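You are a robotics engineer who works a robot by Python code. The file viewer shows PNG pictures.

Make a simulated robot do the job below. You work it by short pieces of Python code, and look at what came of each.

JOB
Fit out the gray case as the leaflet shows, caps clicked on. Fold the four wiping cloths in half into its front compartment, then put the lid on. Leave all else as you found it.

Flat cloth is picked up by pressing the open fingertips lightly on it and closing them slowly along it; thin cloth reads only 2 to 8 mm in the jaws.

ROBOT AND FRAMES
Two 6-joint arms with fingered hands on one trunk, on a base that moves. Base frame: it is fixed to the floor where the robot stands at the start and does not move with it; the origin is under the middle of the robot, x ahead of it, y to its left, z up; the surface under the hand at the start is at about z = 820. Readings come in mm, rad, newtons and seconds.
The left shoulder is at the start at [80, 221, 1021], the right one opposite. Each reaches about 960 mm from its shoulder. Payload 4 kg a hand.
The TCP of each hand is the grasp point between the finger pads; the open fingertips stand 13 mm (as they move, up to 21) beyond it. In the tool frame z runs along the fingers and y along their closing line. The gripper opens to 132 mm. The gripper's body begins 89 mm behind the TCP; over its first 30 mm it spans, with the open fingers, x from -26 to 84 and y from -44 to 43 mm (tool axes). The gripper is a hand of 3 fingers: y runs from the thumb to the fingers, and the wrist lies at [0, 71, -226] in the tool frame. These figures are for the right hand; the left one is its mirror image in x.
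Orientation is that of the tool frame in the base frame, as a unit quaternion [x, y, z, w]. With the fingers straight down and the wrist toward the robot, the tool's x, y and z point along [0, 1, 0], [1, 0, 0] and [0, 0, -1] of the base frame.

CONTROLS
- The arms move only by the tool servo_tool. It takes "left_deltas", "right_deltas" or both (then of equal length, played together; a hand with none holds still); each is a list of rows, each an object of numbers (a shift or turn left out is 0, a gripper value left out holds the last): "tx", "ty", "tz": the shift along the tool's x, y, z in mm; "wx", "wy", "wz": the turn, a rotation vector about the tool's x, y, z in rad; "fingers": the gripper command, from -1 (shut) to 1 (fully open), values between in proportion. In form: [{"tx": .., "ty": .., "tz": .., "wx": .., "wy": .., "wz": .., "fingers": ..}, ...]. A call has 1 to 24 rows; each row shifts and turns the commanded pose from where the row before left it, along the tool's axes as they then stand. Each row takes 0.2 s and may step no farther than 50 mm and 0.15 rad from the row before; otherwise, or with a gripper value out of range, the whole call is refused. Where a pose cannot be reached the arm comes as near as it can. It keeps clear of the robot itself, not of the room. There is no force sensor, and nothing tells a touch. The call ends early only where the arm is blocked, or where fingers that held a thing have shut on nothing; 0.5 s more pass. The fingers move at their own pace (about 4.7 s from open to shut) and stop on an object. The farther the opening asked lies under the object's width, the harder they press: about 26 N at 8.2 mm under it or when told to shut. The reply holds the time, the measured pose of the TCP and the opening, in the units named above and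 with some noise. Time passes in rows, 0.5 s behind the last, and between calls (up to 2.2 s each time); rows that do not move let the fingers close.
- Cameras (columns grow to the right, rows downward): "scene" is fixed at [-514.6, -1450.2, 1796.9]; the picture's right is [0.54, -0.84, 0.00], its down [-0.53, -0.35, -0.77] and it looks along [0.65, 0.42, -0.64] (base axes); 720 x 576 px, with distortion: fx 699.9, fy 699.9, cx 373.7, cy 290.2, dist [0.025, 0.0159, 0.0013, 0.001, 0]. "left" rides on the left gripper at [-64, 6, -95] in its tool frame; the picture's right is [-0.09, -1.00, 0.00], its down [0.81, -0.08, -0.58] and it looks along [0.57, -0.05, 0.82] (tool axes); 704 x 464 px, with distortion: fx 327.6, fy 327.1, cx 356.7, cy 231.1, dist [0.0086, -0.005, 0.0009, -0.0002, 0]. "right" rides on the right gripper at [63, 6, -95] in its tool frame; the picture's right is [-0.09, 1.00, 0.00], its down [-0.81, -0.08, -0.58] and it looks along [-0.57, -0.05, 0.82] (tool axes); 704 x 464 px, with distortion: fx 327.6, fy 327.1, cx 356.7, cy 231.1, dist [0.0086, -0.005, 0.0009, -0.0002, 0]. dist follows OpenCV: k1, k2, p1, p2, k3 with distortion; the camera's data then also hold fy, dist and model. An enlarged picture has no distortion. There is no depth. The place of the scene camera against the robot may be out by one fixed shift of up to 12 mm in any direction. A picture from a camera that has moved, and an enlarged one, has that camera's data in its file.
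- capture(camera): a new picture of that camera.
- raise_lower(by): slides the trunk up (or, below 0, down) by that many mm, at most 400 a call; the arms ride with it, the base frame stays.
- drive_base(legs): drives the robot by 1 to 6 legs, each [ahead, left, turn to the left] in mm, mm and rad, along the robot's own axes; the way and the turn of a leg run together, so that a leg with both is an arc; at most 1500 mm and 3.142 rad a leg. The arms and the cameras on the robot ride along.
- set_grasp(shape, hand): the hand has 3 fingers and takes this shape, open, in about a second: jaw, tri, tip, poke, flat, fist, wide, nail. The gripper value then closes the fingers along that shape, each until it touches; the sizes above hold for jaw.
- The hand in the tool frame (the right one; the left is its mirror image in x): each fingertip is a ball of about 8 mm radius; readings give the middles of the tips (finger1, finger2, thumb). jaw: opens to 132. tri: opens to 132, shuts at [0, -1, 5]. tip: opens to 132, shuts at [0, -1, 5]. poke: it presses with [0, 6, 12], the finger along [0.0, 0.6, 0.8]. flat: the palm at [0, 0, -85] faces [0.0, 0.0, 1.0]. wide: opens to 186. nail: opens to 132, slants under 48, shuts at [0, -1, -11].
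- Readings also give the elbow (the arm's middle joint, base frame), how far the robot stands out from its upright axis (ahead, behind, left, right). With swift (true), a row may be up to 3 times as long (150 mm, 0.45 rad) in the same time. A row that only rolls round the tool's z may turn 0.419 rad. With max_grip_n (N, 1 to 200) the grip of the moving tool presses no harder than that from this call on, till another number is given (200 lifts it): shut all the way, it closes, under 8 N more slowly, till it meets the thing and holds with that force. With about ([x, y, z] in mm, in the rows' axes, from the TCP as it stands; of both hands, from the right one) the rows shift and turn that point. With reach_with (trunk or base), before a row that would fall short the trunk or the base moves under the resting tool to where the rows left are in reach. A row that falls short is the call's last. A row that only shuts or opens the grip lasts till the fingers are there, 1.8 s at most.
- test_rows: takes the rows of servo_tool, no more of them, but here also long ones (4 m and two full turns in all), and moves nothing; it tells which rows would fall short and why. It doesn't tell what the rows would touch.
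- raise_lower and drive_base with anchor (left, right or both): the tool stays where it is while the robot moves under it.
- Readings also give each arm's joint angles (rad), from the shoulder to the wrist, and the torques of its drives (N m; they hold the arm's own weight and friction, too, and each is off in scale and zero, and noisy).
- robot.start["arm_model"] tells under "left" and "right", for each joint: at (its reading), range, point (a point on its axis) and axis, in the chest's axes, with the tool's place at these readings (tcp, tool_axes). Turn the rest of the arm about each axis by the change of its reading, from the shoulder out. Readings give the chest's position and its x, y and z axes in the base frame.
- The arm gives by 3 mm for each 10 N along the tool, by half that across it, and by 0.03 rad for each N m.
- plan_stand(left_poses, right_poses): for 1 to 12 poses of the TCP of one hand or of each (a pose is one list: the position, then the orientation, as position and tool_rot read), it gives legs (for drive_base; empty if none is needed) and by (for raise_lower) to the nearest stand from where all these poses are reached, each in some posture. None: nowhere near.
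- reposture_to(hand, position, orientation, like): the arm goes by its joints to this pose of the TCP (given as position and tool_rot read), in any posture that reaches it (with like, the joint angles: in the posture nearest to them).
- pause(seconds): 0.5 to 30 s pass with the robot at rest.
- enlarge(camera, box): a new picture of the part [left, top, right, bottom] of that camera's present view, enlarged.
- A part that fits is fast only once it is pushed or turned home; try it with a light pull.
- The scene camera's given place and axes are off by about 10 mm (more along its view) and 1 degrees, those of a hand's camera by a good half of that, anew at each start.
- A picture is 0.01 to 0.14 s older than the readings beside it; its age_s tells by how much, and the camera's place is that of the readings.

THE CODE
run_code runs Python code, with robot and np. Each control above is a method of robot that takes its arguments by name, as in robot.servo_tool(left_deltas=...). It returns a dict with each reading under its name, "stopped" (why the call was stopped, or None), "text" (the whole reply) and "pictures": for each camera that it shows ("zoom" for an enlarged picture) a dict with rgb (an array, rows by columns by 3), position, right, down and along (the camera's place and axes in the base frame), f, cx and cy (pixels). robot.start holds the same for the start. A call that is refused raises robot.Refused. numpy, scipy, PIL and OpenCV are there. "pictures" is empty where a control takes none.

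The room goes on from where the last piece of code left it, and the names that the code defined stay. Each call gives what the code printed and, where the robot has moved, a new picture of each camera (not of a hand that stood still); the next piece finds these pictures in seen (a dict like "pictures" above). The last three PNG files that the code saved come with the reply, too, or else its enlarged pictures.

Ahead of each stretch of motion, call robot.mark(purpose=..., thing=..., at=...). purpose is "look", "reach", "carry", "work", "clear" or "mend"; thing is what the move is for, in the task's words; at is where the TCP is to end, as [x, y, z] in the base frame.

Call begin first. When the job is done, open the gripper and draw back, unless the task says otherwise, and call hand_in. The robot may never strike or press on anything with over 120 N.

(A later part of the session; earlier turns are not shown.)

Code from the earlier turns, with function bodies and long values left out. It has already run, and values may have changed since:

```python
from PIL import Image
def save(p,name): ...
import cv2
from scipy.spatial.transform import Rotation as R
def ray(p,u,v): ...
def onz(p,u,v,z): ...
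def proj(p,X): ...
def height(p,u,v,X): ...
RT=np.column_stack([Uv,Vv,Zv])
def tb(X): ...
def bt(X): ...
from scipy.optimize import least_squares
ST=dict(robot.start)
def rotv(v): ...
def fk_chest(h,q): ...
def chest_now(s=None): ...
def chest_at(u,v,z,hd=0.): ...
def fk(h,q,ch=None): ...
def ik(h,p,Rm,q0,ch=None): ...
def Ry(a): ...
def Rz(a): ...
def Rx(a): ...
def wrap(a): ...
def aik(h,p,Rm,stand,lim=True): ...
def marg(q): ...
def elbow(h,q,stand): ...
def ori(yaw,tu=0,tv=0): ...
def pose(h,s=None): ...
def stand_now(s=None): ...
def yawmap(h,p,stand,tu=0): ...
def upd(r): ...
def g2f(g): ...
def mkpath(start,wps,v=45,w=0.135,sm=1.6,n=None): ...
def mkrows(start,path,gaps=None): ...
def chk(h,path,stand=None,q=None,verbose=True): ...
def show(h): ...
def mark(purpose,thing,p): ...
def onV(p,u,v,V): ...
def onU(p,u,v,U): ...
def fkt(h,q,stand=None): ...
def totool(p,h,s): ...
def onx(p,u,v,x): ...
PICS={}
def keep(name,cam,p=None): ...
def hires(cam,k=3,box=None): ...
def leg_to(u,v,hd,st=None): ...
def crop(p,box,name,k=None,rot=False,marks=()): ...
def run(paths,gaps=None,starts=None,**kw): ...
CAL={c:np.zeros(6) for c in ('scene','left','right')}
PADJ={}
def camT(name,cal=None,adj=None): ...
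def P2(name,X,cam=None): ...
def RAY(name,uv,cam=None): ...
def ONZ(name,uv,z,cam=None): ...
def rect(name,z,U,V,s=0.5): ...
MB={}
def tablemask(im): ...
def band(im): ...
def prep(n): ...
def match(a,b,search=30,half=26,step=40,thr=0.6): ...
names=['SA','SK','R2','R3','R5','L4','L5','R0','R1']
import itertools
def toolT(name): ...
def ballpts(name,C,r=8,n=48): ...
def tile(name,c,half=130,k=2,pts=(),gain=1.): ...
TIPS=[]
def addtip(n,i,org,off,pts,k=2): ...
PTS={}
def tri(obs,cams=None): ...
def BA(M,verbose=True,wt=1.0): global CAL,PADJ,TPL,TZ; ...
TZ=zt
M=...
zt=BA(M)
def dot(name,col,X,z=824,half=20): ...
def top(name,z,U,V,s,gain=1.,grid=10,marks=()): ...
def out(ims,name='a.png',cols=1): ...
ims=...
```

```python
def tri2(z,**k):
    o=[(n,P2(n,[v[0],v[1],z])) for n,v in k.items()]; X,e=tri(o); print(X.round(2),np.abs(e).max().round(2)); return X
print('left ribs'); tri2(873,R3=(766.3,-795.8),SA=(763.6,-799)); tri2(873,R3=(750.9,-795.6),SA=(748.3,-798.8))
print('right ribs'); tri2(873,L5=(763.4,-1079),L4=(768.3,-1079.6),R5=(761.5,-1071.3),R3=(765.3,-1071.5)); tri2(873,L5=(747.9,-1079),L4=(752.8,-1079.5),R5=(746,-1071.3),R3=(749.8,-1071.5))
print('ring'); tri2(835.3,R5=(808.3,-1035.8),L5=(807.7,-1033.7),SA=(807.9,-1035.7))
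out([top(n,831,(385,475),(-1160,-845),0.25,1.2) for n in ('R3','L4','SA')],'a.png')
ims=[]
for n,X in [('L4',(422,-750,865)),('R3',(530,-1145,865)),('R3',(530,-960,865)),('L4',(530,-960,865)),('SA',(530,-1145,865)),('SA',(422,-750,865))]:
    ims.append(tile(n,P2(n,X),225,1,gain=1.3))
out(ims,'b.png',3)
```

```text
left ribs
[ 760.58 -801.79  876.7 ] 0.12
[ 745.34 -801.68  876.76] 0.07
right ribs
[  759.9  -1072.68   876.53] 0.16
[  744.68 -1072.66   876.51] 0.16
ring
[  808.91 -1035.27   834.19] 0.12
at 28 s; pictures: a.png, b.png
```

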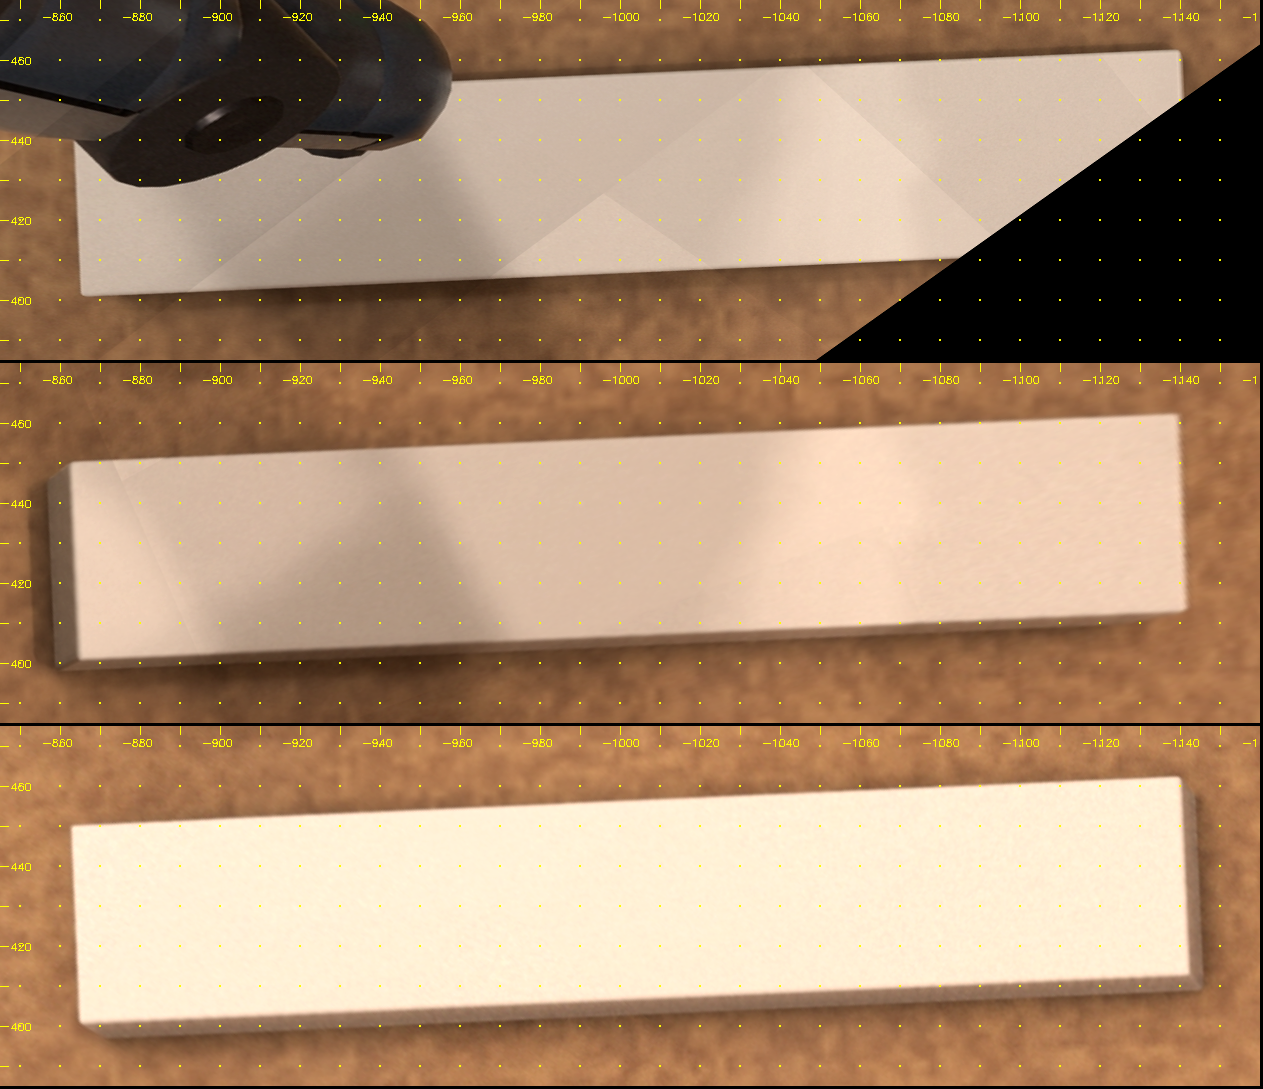

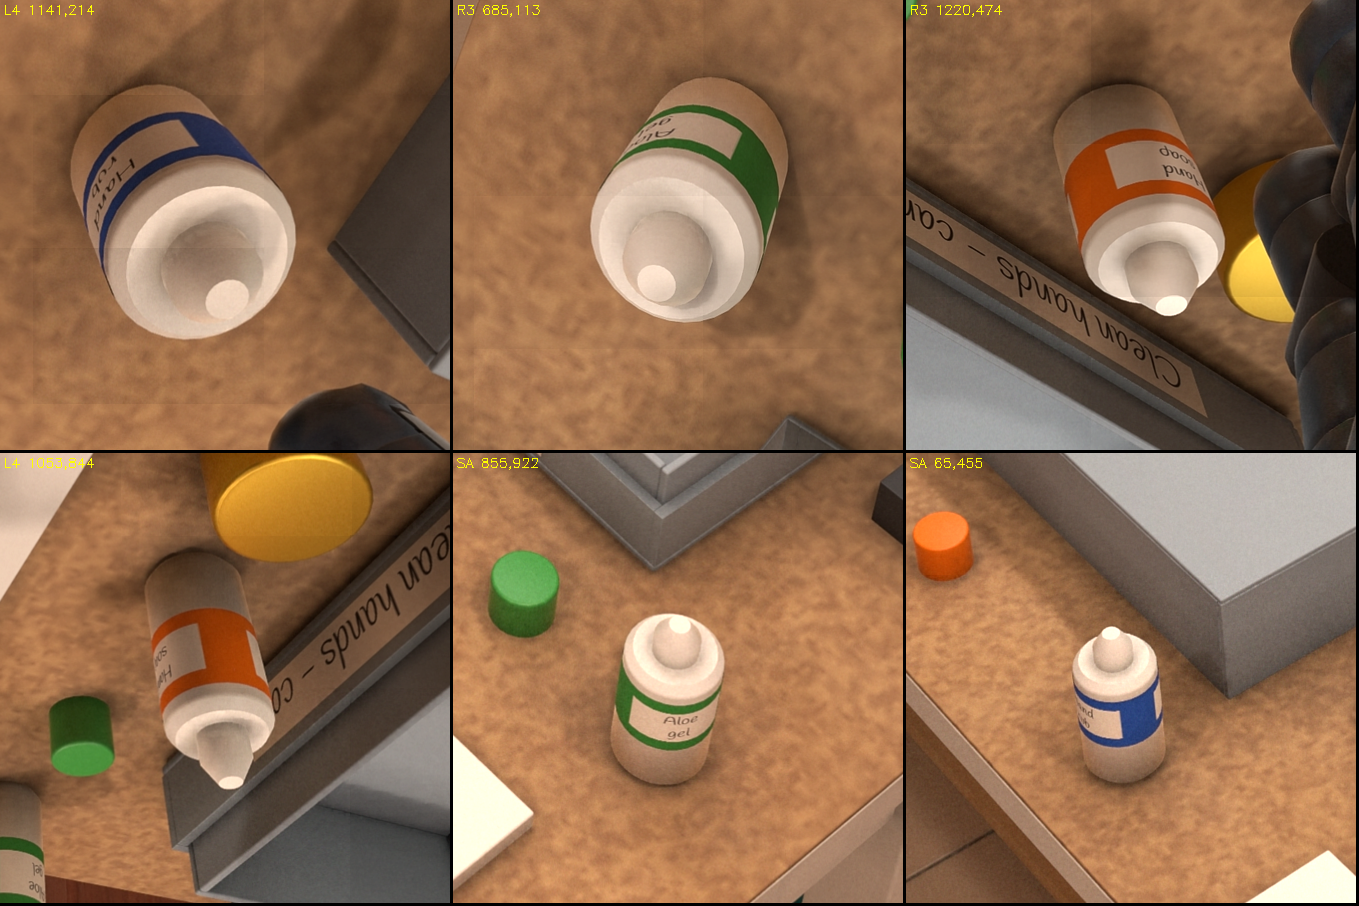

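```python
OBJ={}
for k,o in dict(bb=[('L4',(227+1141,299+214)),('SA',(205+65,180+455))],gb=[('R3',(203+685,283+113)),('SA',(227+855,171+922))],ob=[('R3',(265+1220,306+474)),('L4',(231+1053,329+844))]).items():
    X,e=tri(o); print(k,X.round(2),np.abs(e).max().round(2)); OBJ[k]=X
def side(name,X,zr,half=30,s=0.15,gain=1.3,ax=None):
    t,_=camT(name); d=np.array([X[0]-t[0],X[1]-t[1],0]); d/=np.linalg.norm(d); a=np.cross(d,[0,0,1.]) if ax is None else np.array(ax,float)
    zs=np.arange(zr[1],zr[0],-s); xs=np.arange(-half,half,s)
    G=np.array([X[0],X[1],0])+zs[:,None,None]*np.array([0,0,1.])+xs[None,:,None]*a
    m=P2(name,G).astype(np.float32); im=cv2.remap(np.asarray(PICS[name]['pic']['rgb']).astype(np.uint8),m[...,0],m[...,1],cv2.INTER_LINEAR)
    im=np.clip(im*float(gain),0,255).astype(np.uint8)
    for z in range(int(np.ceil(zr[0]/5))*5,int(zr[1]),5):
        i=int(round((zr[1]-z)/s))
        if z%10==0: cv2.putText(im,str(z),(2,i+4),cv2.FONT_HERSHEY_SIMPLEX,0.35,(255,255,0),1)
        for x in range(-int(half/5)*5,int(half),5):
            j=int(round((x+half)/s)); im[max(0,i-1):i+1,max(0,j-1):j+1]=(255,255,0) if x else (255,0,0)
    return im
out([side('L3',OBJ['bb'],(810,910)),side('L4',OBJ['ob'],(810,910)),side('SA',OBJ['bb'],(810,910))],'a.png',3)
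out([top(n,841,(500,560),(-1095,-1035),0.2) for n in ('R3','L4','SA')]+[top(n,841,(505,565),(-845,-785),0.2) for n in ('L5','L4','SA')]+[top(n,841,(395,455),(-620,-560),0.2) for n in ('R0','R1','SA')],'b.png',3)
out([top(n,850,(480,560),(-930,-850),0.2) for n in ('R1','L4','SA')],'c.png',3)
```

```text
bb [ 412.83 -753.55  903.23] 0.03
gb [  525.98 -1144.28   902.73] 0.28
ob [ 525.21 -961.88  903.33] 0.01
at 28 s; pictures: a.png, b.png, c.png
```

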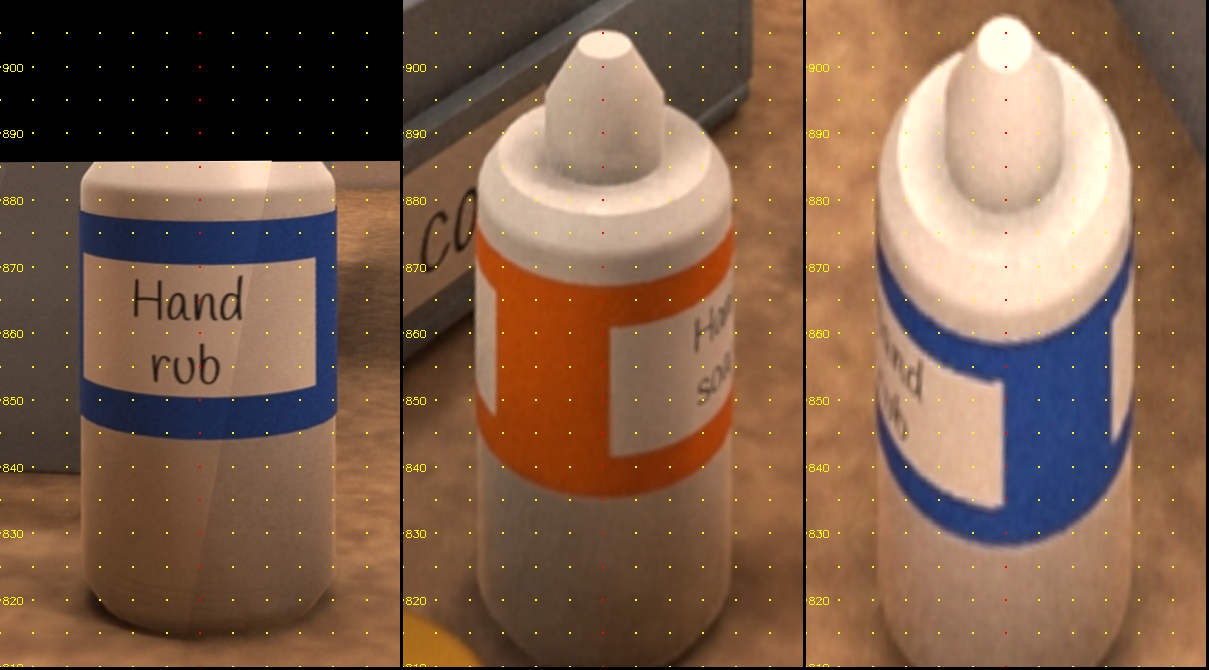

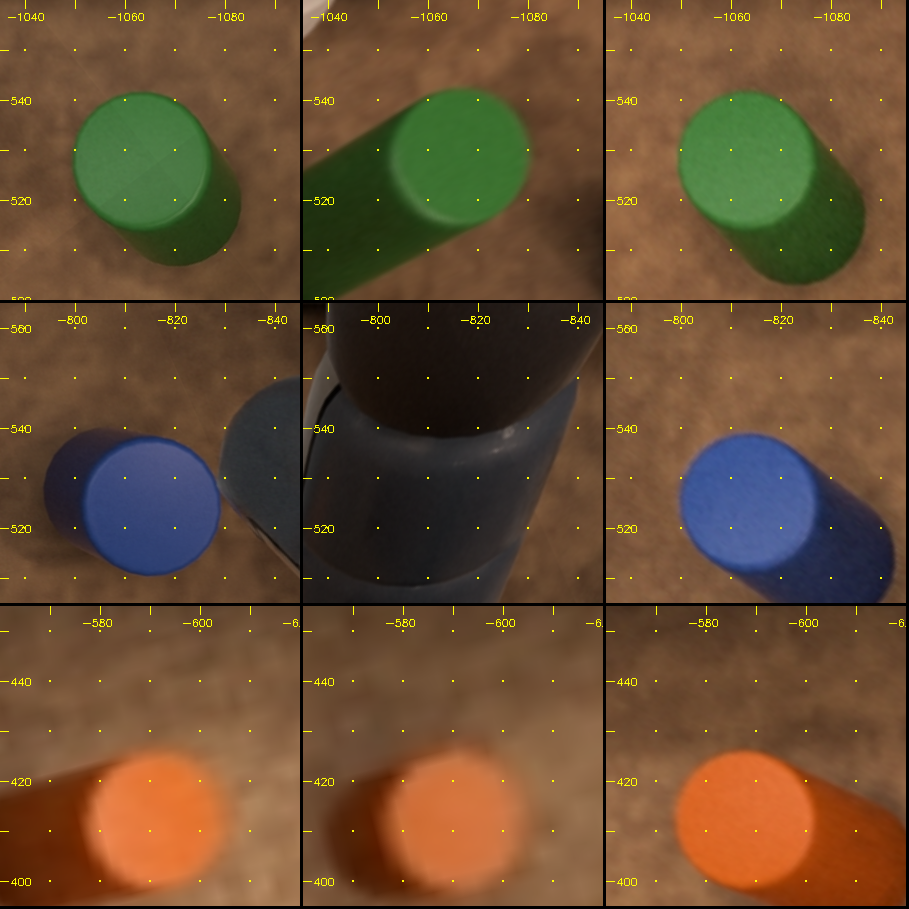

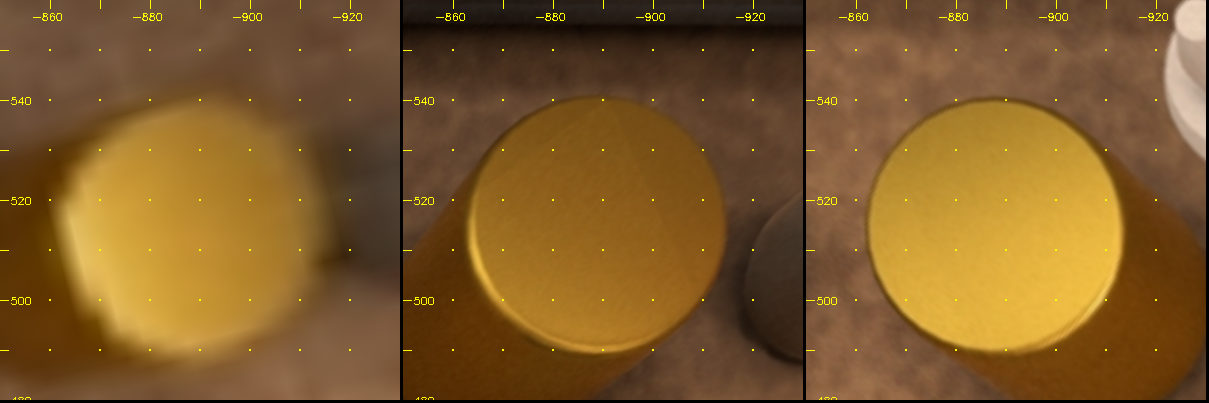

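```python
OBJ['gc']=tri2(841,R3=(527.8,-1063.3),L4=(528.7,-1066.3),SA=(528,-1063.2))
OBJ['bc']=tri2(841,L5=(524.4,-815.2),SA=(525.2,-813.5))
OBJ['oc']=tri2(841,R0=(412.3,-591),R1=(412.3,-590.5),SA=(412.3,-587.8))
OBJ['tin']=tri2(850,L4=(515.1,-888.8),SA=(514.9,-887.9))
def pose(h,s=None):
    s=s or ST
    return tb(np.array(s[h+'_position'])+MB[h]['b']), RT.T@R.from_quat(s[h+'_tool_rot']).as_matrix()
HC=np.array([766.3,-1146.9,847.]); hy=91.6
yd=np.array([np.cos(np.radians(hy)),np.sin(np.radians(hy)),0])
pre=HC+yd*24.5+[0,0,58]; Rg=ori(hy)
path=mkpath(pose('right'),[(pre,Rg)],n=18)
chk('right',path)
for tv in (0,10,15): print(aik('right',HC+yd*24.5,ori(hy,0,tv),stand_now()), aik('right',(785,-897,852),ori(180,-tv),stand_now()))
mark('reach','bottle holder',pre)
r=run({'right':path},{'right':20}); print(ST['right_fingertips'])
keep('R6','right',hires('right'))
Z=robot.enlarge(camera='scene',box=[540,300,680,440])['pictures']['zoom']; save(Z,'a.png')
```

```text
[  527.22 -1063.84   842.55] 0.11
[ 524.6  -814.56  842.41] 0.06
[ 411.97 -589.51  842.37] 0.26
[ 514.61 -888.32  850.6 ] 0.05
right 18 rows; margin 0.05 maxstep 0.05 q [-0.23  0.34  0.    1.57 -0.75 -1.96 -1.65] elbow [  438. -1128.  1051.] min elbow z 1026
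[array([-0.229,  0.315,  0.   ,  1.439, -0.715, -1.84 , -1.537]), array([-0.229,  0.315,  0.   ,  1.439,  2.426,  1.84 ,  1.605])] [array([-0.552,  0.354,  0.   ,  1.397, -0.379, -1.156, -2.542]), array([-0.552,  0.354,  0.   ,  1.397,  2.763,  1.156,  0.599])]
[array([-0.149,  0.297,  0.   ,  1.492, -0.541, -1.815, -1.575]), array([-0.149,  0.297,  0.   ,  1.492,  2.601,  1.815,  1.567])] [array([-0.513,  0.458,  0.   ,  1.264, -0.262, -1.263, -2.607])]
[array([-0.107,  0.29 ,  0.   ,  1.507, -0.451, -1.802, -1.593]), array([-0.107,  0.29 ,  0.   ,  1.507,  2.69 ,  1.802,  1.549])] [array([-0.495,  0.514,  0.   ,  1.178, -0.211, -1.306, -2.631])]
right p [  766.2 -1122.6   904.9] yaw 91.48 z [ 0.002  0.    -1.   ] gap 20.8 q [-0.229, 0.335, 0.0, 1.587, -0.75, -1.963, -1.651]
   err [ 0.6 -0.2 -0.1] [ 0.02 -0.11 -0.12] t 31.7
[[11.8, 17.7, 4.9], [-12.3, 16.6, 5.6], [-0.2, -18.2, 3.9]]
at 32 s; pictures: scene, right, a.png
```

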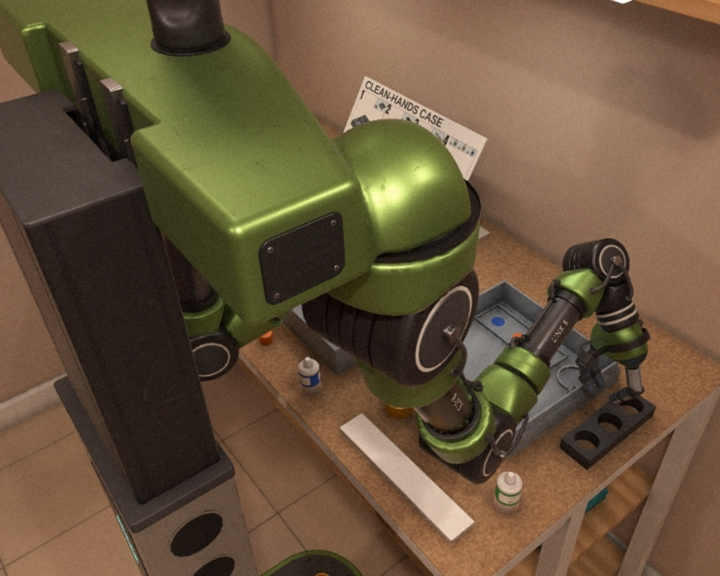

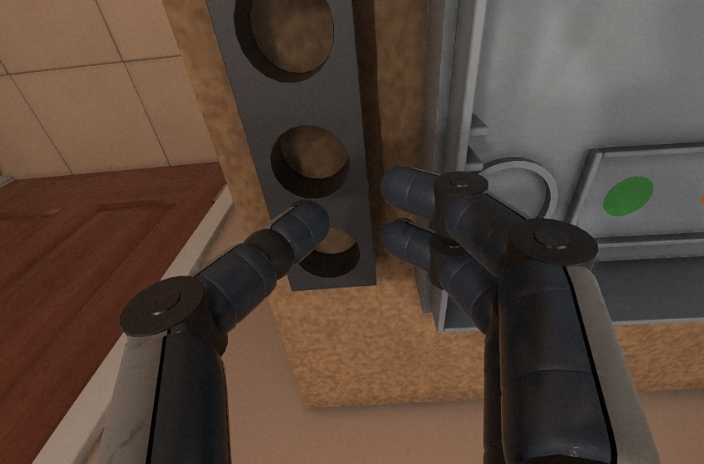

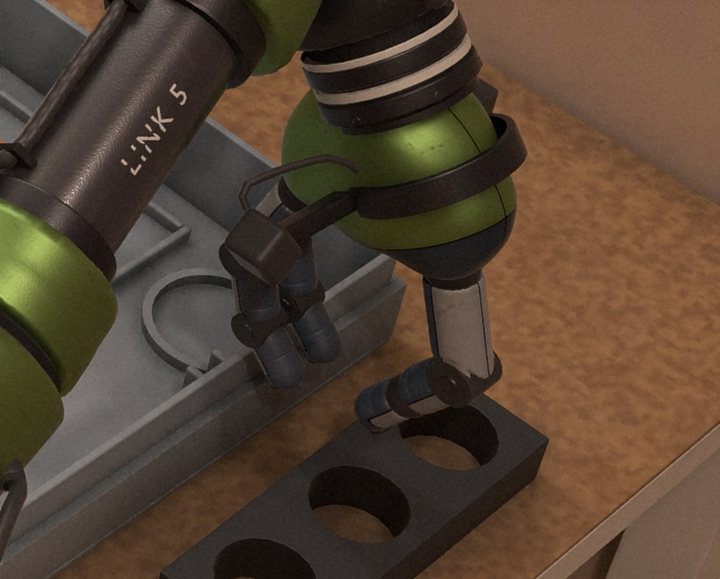

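```python
def toolview(name,x,Y=(-80,80),Zr=(-75,25),s=0.2,gain=1.8):
    p,Rm=toolT(name); ys=np.arange(Y[0],Y[1],s); zs=np.arange(Zr[0],Zr[1],s)
    G=np.stack([np.full((len(zs),len(ys)),float(x)),*np.meshgrid(ys,zs)],-1)@Rm.T+p
    m=P2(name,G).astype(np.float32); im=cv2.remap(np.asarray(PICS[name]['pic']['rgb']).astype(np.uint8),m[...,0],m[...,1],cv2.INTER_LINEAR)
    im=np.clip(im*float(gain),0,255).astype(np.uint8)
    for z in range(int(np.ceil(Zr[0]/10))*10,Zr[1],10):
        i=int(round((z-Zr[0])/s)); cv2.putText(im,str(z),(2,i+4),cv2.FONT_HERSHEY_SIMPLEX,0.35,(255,255,0),1)
        for y in range(int(np.ceil(Y[0]/10))*10,Y[1],10):
            j=int(round((y-Y[0])/s)); im[max(0,i-1):i+1,max(0,j-1):j+1]=(255,255,0)
            if i<10/s: cv2.putText(im,str(y),(j-8,10),cv2.FONT_HERSHEY_SIMPLEX,0.35,(255,255,0),1)
    return im
out([toolview('R6',21.5),toolview('R6',12),toolview('R6',13.5),toolview('R6',0)],'a.png',2)
```

```text
at 32 s; pictures: a.png
```

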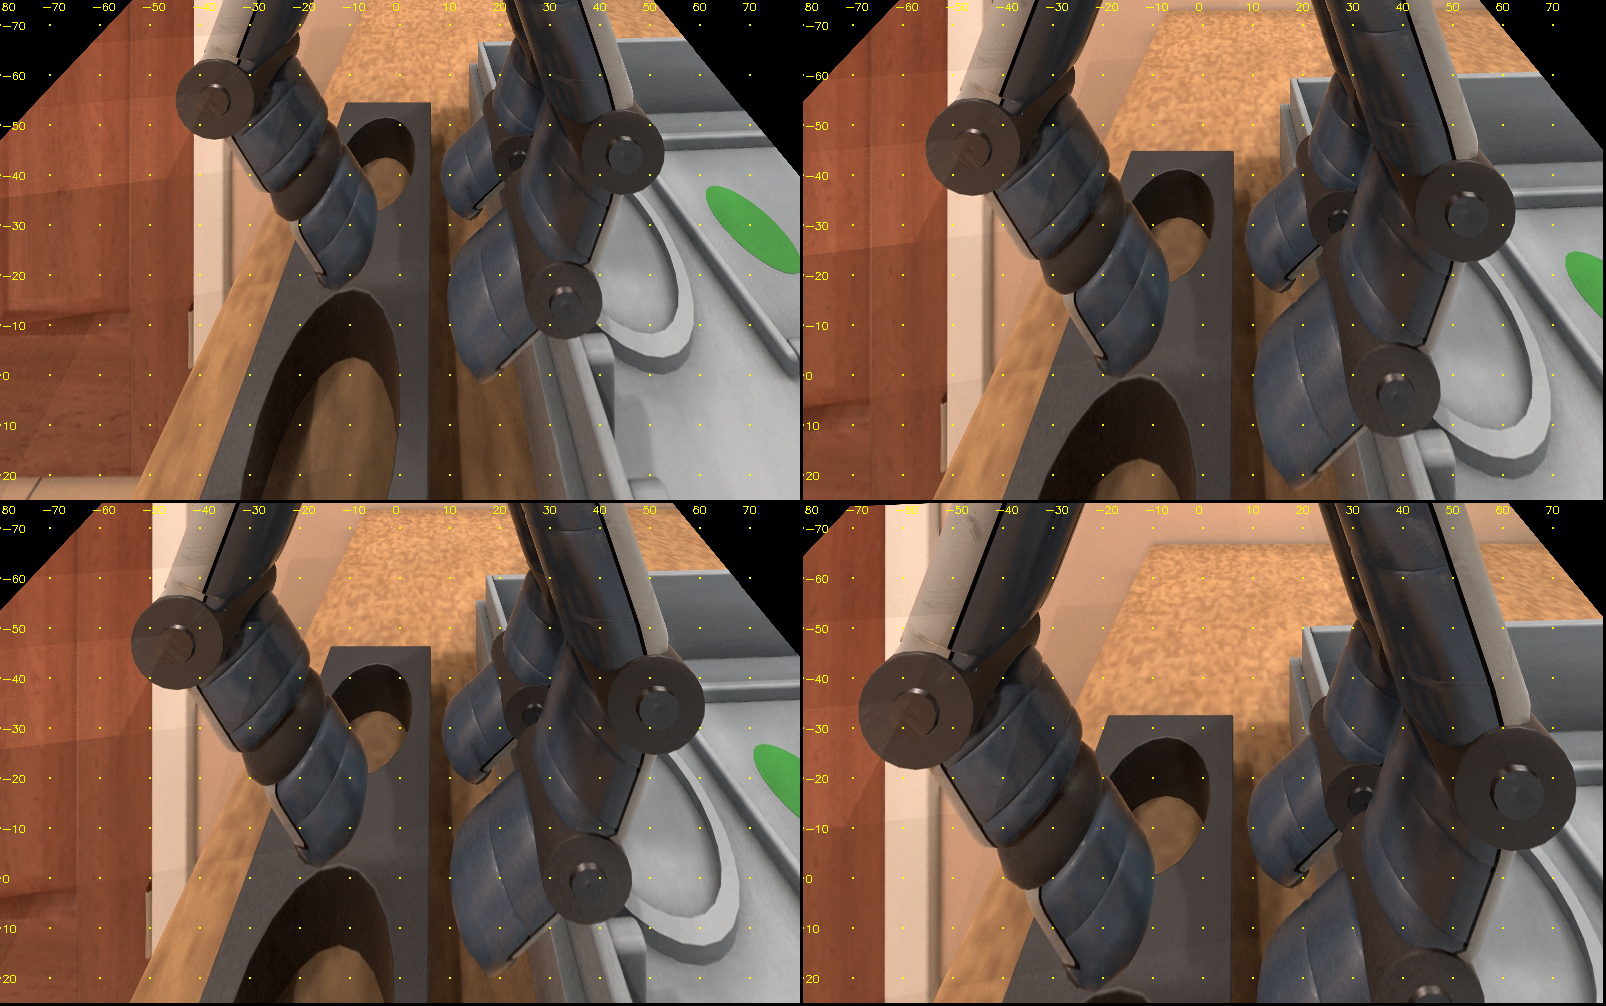

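```python
out([toolview('L5',-22,(-95,95),(-85,15),0.25),toolview('L5',-12,(-95,95),(-85,15),0.25),toolview('R5',22,(-95,95),(-85,15),0.25),toolview('R5',12,(-95,95),(-85,15),0.25)],'a.png',2)
```

```text
at 32 s; pictures: a.png
```

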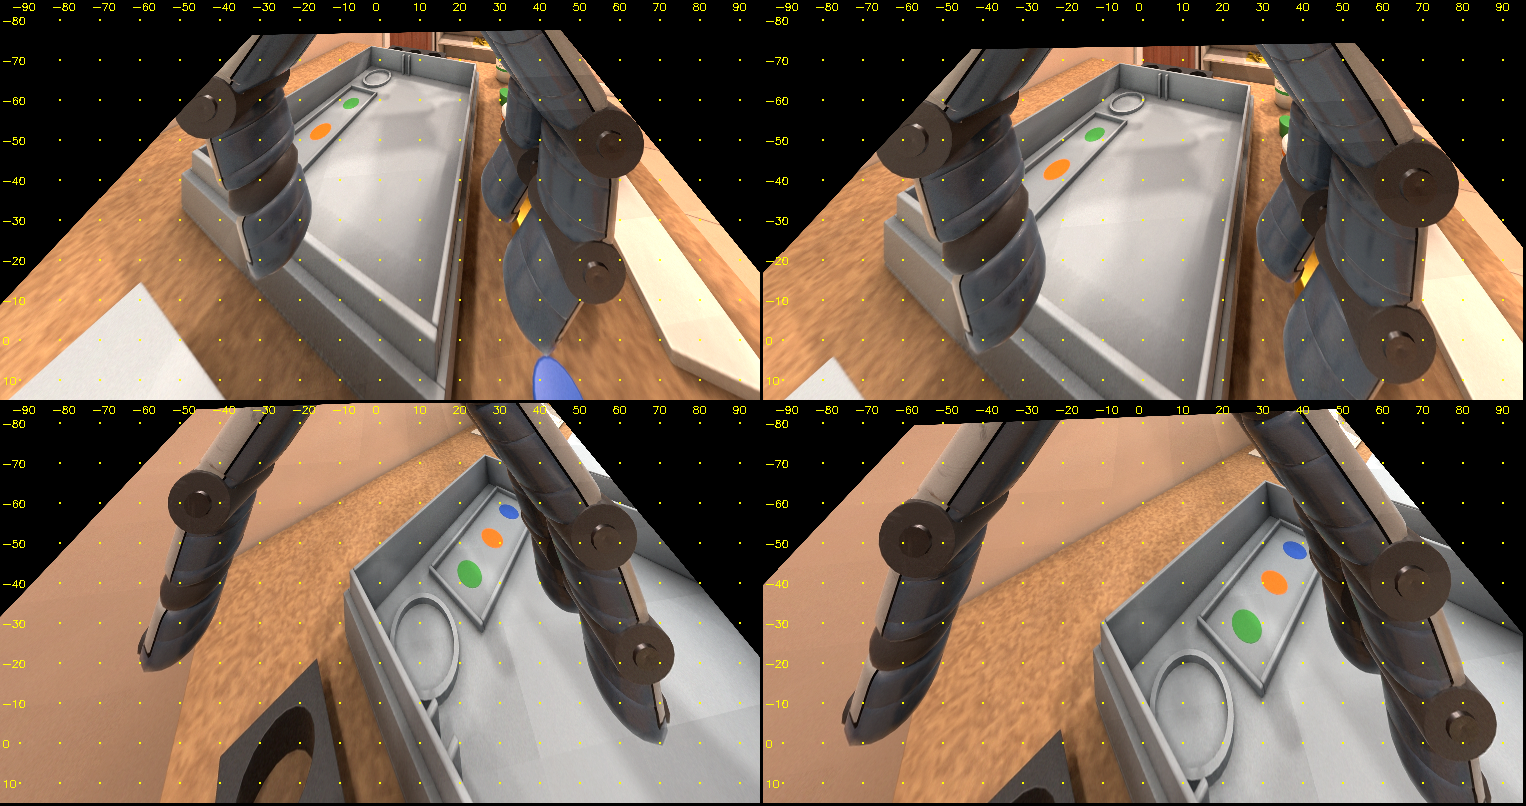

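```python
def handS(h,gap):
    yt=gap/2+8.5; I=lambda v:np.interp(yt,[8,17.5,43.5,74],v)
    F=[(yt-.5,5),(I([25,33,54.3,67]),I([-14,-15,-16.5,-21.5])),(I([39.5,44.5,58.3,56.5]),I([-43.5,-45.5,-49,-51.3])),(24,-100)]
    pp=(I([-41,-46,-56,-56.5]),I([-44,-46,-50.5,-51])); tp=(-yt-.5,4)
    Tm=[tp,(tp[0]*.58+pp[0]*.42-1.5,tp[1]*.58+pp[1]*.42),pp,(-24,-100)]
    out_=[];tag=[]
    for x,ch,rr,nm in ((12,F,(8,8.5,10,11),'f1'),(-12,F,(8,8.5,10,11),'f2'),(0,Tm,(9,9.5,11,12),'th')):
        for i in range(3):
            for t in np.linspace(0,1,7)[:-1]:
                out_.append([x,ch[i][0]*(1-t)+ch[i+1][0]*t,ch[i][1]*(1-t)+ch[i+1][1]*t,rr[i]*(1-t)+rr[i+1]*t]); tag.append(nm+'%.1f'%(i+t))
    s=1 if h=='right' else -1
    for c,nm in (([0,0,-128,46],'palm'),([s*68,6,-102,22],'cam'),([0,35,-178,45],'flange'),([0,71,-226,58],'wrist')): out_.append(c); tag.append(nm)
    return np.array(out_),tag
def box(u0,u1,v0,v1,z0,z1,yaw=0):
    c=np.array([(u0+u1)/2,(v0+v1)/2,(z0+z1)/2]); e=np.abs([u1-u0,v1-v0,z1-z0])/2; Rm=Rz(np.radians(yaw))
    def f(P):
        q=np.abs((P-c)@Rm)-e; return np.linalg.norm(np.maximum(q,0),axis=1)+np.minimum(q.max(1),0)
    return f
def cyl(u,v,r,z0,z1):
    def f(P):
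        q=np.stack([np.hypot(P[:,0]-u,P[:,1]-v)-r,np.abs(P[:,2]-(z0+z1)/2)-(z1-z0)/2],1); return np.linalg.norm(np.maximum(q,0),axis=1)+np.minimum(q.max(1),0)
    return f
def holder(u,v,ztop,yaw):
    b=box(u-90,u+90,v-29,v+29,ztop-26,ztop,yaw); d=np.array([np.cos(np.radians(yaw)),np.sin(np.radians(yaw))])
    def f(P):
        hh=np.max([20.5-np.hypot(P[:,0]-u-k*d[0],P[:,1]-v-k*d[1]) for k in (-60,0,60)],0); bb=b(P); dz=P[:,2]-ztop
        return np.where((hh>0)&(dz>0),np.hypot(hh,dz),np.maximum(bb,hh))
    return f
OB=dict(table=box(355,1050,-1198,385,790,821),wF=box(585.5,589.5,-1081,-794,821,881),wB=box(859.5,863.5,-1081,-794,821,881),wL=box(585.5,863.5,-798,-794,821,881),wR=box(585.5,863.5,-1081,-1077,821,881),
 sR=box(581,868,-1085.5,-1081,821,859),sF=box(581,585.5,-1085.5,-789.5,821,859),sL=box(581,868,-794,-789.5,821,859),floor=box(589,860,-1077,-798,821,827.3),holder=holder(766.3,-1146.9,847,1.6),lid=box(468,762,-752,-458,821,885))
for k in ('bb','gb','ob'): OB[k]=cyl(*OBJ[k][:2],19,821,887); OB[k+'n']=cyl(*OBJ[k][:2],9,887,903)
for k in ('bc','gc','oc'): OB[k]=cyl(*OBJ[k][:2],13.8,821,843)
OB['tin']=cyl(*OBJ['tin'][:2],25.8,821,851)
def clear(h,p,Rm,gap,skip=(),n=4,ob=None,ret=False):
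    Sx,tag=handS(h,gap); P=Sx[:,:3]@Rm.T+p; res=[]
    for k,f in (ob or OB).items():
        if k in skip: continue
        d=f(P)-Sx[:,3]; i=d.argmin(); res.append((round(float(d[i]),1),k,tag[i]))
    res.sort()
    return res[:n]
def leanV(yaw,a): return ori(yaw,0,a)
for lean in (0,8,12):
    for z in (853,849,845):
        print(lean,z,clear('right',np.r_[(HC+yd*24.75)[:2],z],ori(hy,0,lean),16))
for sh in (8,12,15): print(sh,clear('right',np.r_[(HC+yd*(24.75-sh))[:2],841],ori(hy),16,skip=['holder']))
```

```text
0 853 [(-5.8, 'wR', 'f21.5'), (0.4, 'sR', 'f20.8'), (3.8, 'holder', 'f10.0'), (19.0, 'table', 'f10.0')]
0 849 [(-6.5, 'wR', 'f21.5'), (-2.1, 'sR', 'f21.0'), (3.7, 'holder', 'th0.0'), (15.0, 'table', 'f10.0')]
0 845 [(-8.7, 'wR', 'f21.7'), (-4.2, 'sR', 'f21.0'), (3.7, 'holder', 'th0.0'), (11.0, 'table', 'f10.0')]
8 853 [(-0.2, 'wR', 'f21.3'), (3.0, 'holder', 'th0.0'), (4.2, 'sR', 'f20.7'), (16.7, 'table', 'th0.0')]
8 849 [(-1.3, 'wR', 'f21.5'), (2.0, 'sR', 'f20.8'), (3.0, 'holder', 'th0.0'), (12.7, 'table', 'th0.0')]
8 845 [(-2.0, 'wR', 'f21.7'), (-0.1, 'sR', 'f21.0'), (3.0, 'holder', 'th0.0'), (8.7, 'table', 'th0.0')]
12 853 [(2.5, 'holder', 'th0.0'), (2.5, 'wR', 'f21.3'), (5.8, 'sR', 'f20.7'), (15.6, 'table', 'th0.0')]
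12 849 [(1.7, 'wR', 'f21.3'), (2.5, 'holder', 'th0.0'), (4.0, 'sR', 'f20.8'), (11.6, 'table', 'th0.0')]
12 845 [(0.7, 'wR', 'f21.5'), (2.1, 'sR', 'f20.8'), (2.5, 'holder', 'th0.0'), (7.6, 'table', 'th0.0')]
8 [(-2.9, 'wR', 'f21.8'), (1.6, 'sR', 'f21.2'), (7.0, 'table', 'f10.0'), (25.7, 'floor', 'f20.7')]
12 [(0.3, 'wR', 'f22.0'), (5.1, 'sR', 'f21.3'), (7.0, 'table', 'f10.0'), (28.8, 'floor', 'f20.8')]
15 [(3.0, 'wR', 'f22.0'), (7.0, 'table', 'f10.0'), (7.8, 'sR', 'f21.3'), (31.1, 'floor', 'f20.8')]
at 32 s; pictures: none, as the robot has not moved
```

```python
def sweep(h,path,gap,skip=(),ob=None):
    best={}
    for i,(p,Rm) in enumerate(path):
        g=gap if np.isscalar(gap) else gap[i]
        for d,k,t in clear(h,p,Rm,g,skip,6,ob):
            if k not in best or d<best[k][0]: best[k]=(d,k,t,i)
    print(h,'clearance',sorted(best.values())[:6])
g0=HC+yd*24.3; g1=HC+yd*8.5
path=mkpath(pose('right'),[(np.r_[g0[:2],872],ori(hy,0,15),14),(np.r_[g0[:2],850],ori(hy,0,15),7),(np.r_[g1[:2],843],ori(hy),3)],w=0.08,sm=1.2)
chk('right',path); sweep('right',path,16,skip=['holder']); sweep('right',path[:8],16)
for p,Rm in path: print(p.round(1),Rm[:,2].round(2),clear('right',p,Rm,16,n=3))
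```

```text
right 14 rows; margin 0.06 maxstep 0.09 q [-0.2   0.3   0.    1.45 -0.71 -1.82 -1.56] elbow [  428. -1135.  1045.] min elbow z 1043
right clearance [(4.7, 'wR', 'f21.3', 7), (6.7, 'sR', 'f20.8', 7), (9.0, 'table', 'f10.0', 13), (28.8, 'floor', 'f20.0', 7), (74.0, 'wB', 'f22.0', 13), (114.7, 'wF', 'cam', 13)]
right clearance [(2.3, 'holder', 'f20.0', 7), (4.7, 'wR', 'f21.3', 7), (6.7, 'sR', 'f20.8', 7), (11.4, 'table', 'th0.0', 7), (28.8, 'floor', 'f20.0', 7), (74.9, 'wB', 'f21.5', 7)]
[  766.2 -1122.6   901. ] [ 0.    0.03 -1.  ] [(21.4, 'wR', 'f20.2'), (34.9, 'sR', 'f20.0'), (42.2, 'holder', 'th0.0')]
[  766.  -1122.6   891.7] [ 0.    0.1  -0.99] [(16.8, 'wR', 'f20.3'), (27.8, 'sR', 'f20.0'), (32.0, 'holder', 'th0.0')]
[  765.8 -1122.6   882.1] [ 0.    0.18 -0.98] [(13.0, 'wR', 'f20.5'), (21.2, 'sR', 'f20.0'), (21.6, 'holder', 'th0.0')]
[  765.7 -1122.6   872.9] [ 0.    0.24 -0.97] [(10.2, 'wR', 'f20.7'), (12.4, 'holder', 'th0.0'), (15.9, 'sR', 'f20.0')]
[  765.6 -1122.6   865.6] [ 0.    0.26 -0.97] [(6.6, 'holder', 'th0.0'), (7.4, 'wR', 'f21.0'), (12.7, 'sR', 'f20.2')]
[  765.6 -1122.6   859. ] [ 0.    0.26 -0.97] [(3.2, 'holder', 'th0.0'), (5.6, 'wR', 'f21.0'), (9.9, 'sR', 'f20.3')]
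[  765.6 -1122.7   852.5] [ 0.    0.26 -0.97] [(2.7, 'holder', 'th0.0'), (4.8, 'wR', 'f21.2'), (7.3, 'sR', 'f20.7')]
[  765.7 -1124.3   849.2] [ 0.    0.23 -0.97] [(2.3, 'holder', 'f20.0'), (4.7, 'wR', 'f21.3'), (6.7, 'sR', 'f20.8')]
[  765.7 -1127.    848.1] [-0.    0.19 -0.98] [(-0.4, 'holder', 'f20.0'), (5.2, 'wR', 'f21.5'), (7.2, 'sR', 'f20.8')]
[  765.8 -1129.6   846.9] [ 0.    0.15 -0.99] [(-3.1, 'holder', 'f20.0'), (5.8, 'wR', 'f21.7'), (7.4, 'sR', 'f21.0')]
[  765.9 -1132.2   845.8] [-0.    0.1  -0.99] [(-5.9, 'holder', 'f20.0'), (5.7, 'wR', 'f21.7'), (8.2, 'sR', 'f21.0')]
[  766.  -1134.8   844.6] [ 0.    0.06 -1.  ] [(-8.6, 'holder', 'f20.0'), (5.5, 'wR', 'f21.8'), (9.0, 'sR', 'f21.2')]
[  766.  -1137.3   843.5] [-0.    0.02 -1.  ] [(-11.4, 'holder', 'f20.0'), (5.4, 'wR', 'f21.8'), (9.2, 'table', 'th0.0')]
[  766.1 -1138.4   843. ] [-0. -0. -1.] [(-12.5, 'holder', 'f10.0'), (5.0, 'wR', 'f22.0'), (9.0, 'table', 'f10.0')]
at 32 s; pictures: none, as the robot has not moved
```

```python
mark('reach','bottle holder',path[-1][0])
n=len(path)
r=run({'right':path+[path[-1]]*2},{'right':[16]*n+[0,0]}); print(ST['right_fingertips'],ST['right_joint torques'])
keep('R7','right',hires('right'))
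out([top('R7',847,(700,880),(-1210,-1070),0.25,2.2)],'a.png')
```

```text
right p [  765.7 -1138.6   842.6] yaw 91.48 z [-0.002 -0.    -1.   ] gap 6.0 q [-0.197, 0.3, 0.0, 1.452, -0.712, -1.82, -1.559]
   err [-0.3 -0.2 -0.4] [-0.02  0.11 -0.12] t 36.2
[[11.0, 10.0, 5.0], [-12.2, 9.8, 5.2], [-0.1, -10.5, 2.4]] [-0.53, 16.33, 1.25, 7.54, -0.45, -0.07, 0.0]
at 36 s; pictures: scene, right, a.png
```

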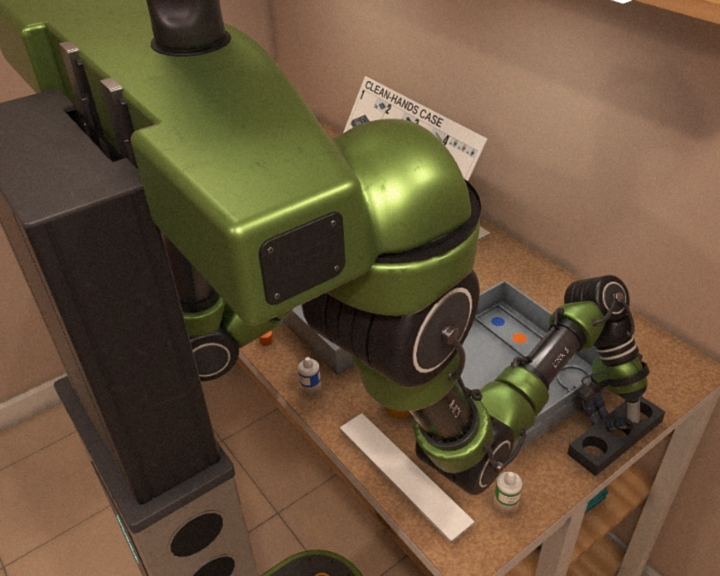

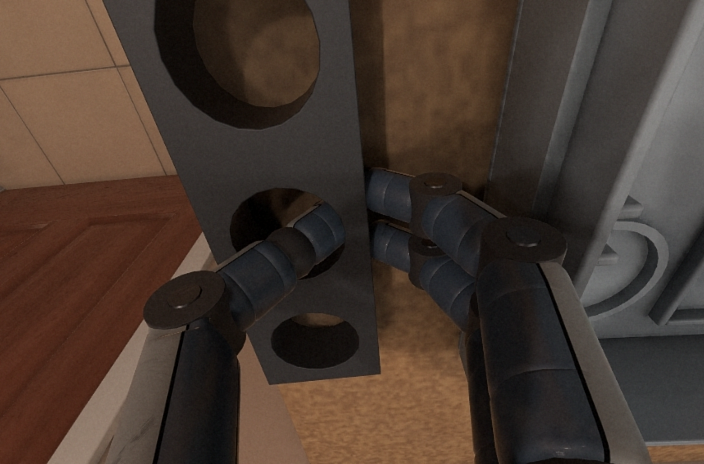

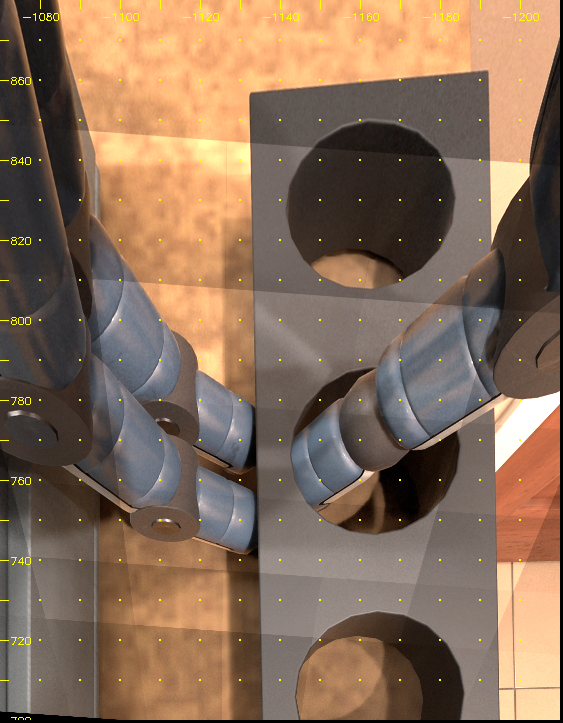

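```python
p,Rm=pose('right')
FR=np.array([809.5,-897.1,827.3]); CY=-0.14
hov=np.array([FR[0]-24.7,FR[1],912])
path=mkpath((p,Rm),[((p[0],p[1]-2,918),Rm,18),((780,-960,925),ori(165)),(hov,ori(180+CY),20)],sm=1.6)
chk('right',path); sweep('right',path,8,skip=['holder'])
print([(x.round().tolist()) for x,_ in path])
mark('carry','bottle holder into its frame in the case',(hov[0],hov[1],849))
r=run({'right':path}); print(ST['right_fingertips'])
keep('R8','right',hires('right')); keep('L8','left',hires('left'))
crop(PICS['R8']['pic'],(0,0,2112,1392),'a.png',0.6); crop(PICS['L8']['pic'],(0,0,2112,1392),'b.png',0.6)
```

```text
right 19 rows; margin 0.06 maxstep 0.09 q [-0.55  0.38  0.    1.54 -0.36 -1.31 -2.6 ] elbow [  429. -1073.  1057.] min elbow z 1045
right clearance [(9.2, 'wR', 'f21.8', 0), (14.1, 'table', 'f20.0', 0), (14.8, 'sR', 'f21.2', 0), (39.4, 'floor', 'f20.8', 0), (56.8, 'wB', 'th0.5', 18), (82.9, 'wL', 'f20.0', 18)]
[[766.0, -1139.0, 848.0], [766.0, -1139.0, 863.0], [766.0, -1140.0, 881.0], [766.0, -1140.0, 898.0], [766.0, -1138.0, 913.0], [767.0, -1124.0, 919.0], [768.0, -1106.0, 919.0], [770.0, -1087.0, 920.0], [771.0, -1069.0, 921.0], [773.0, -1050.0, 922.0], [774.0, -1032.0, 922.0], [776.0, -1013.0, 923.0], [777.0, -995.0, 924.0], [779.0, -976.0, 924.0], [780.0, -958.0, 924.0], [782.0, -939.0, 921.0], [783.0, -920.0, 917.0], [784.0, -903.0, 913.0], [785.0, -897.0, 912.0]]
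right p [ 784.2 -896.8  912.1] yaw -179.86 z [-0.006 -0.001 -1.   ] gap 5.5 q [-0.553, 0.375, 0.0, 1.548, -0.353, -1.321, -2.609]
   err [-0.6  0.3  0.1] [-0.05  0.32  0.28] t 40.4
[[11.0, 10.0, 5.0], [-12.4, 8.6, 5.9], [-0.1, -10.5, 2.4]]
at 40 s; pictures: scene, right, a.png, b.png
```

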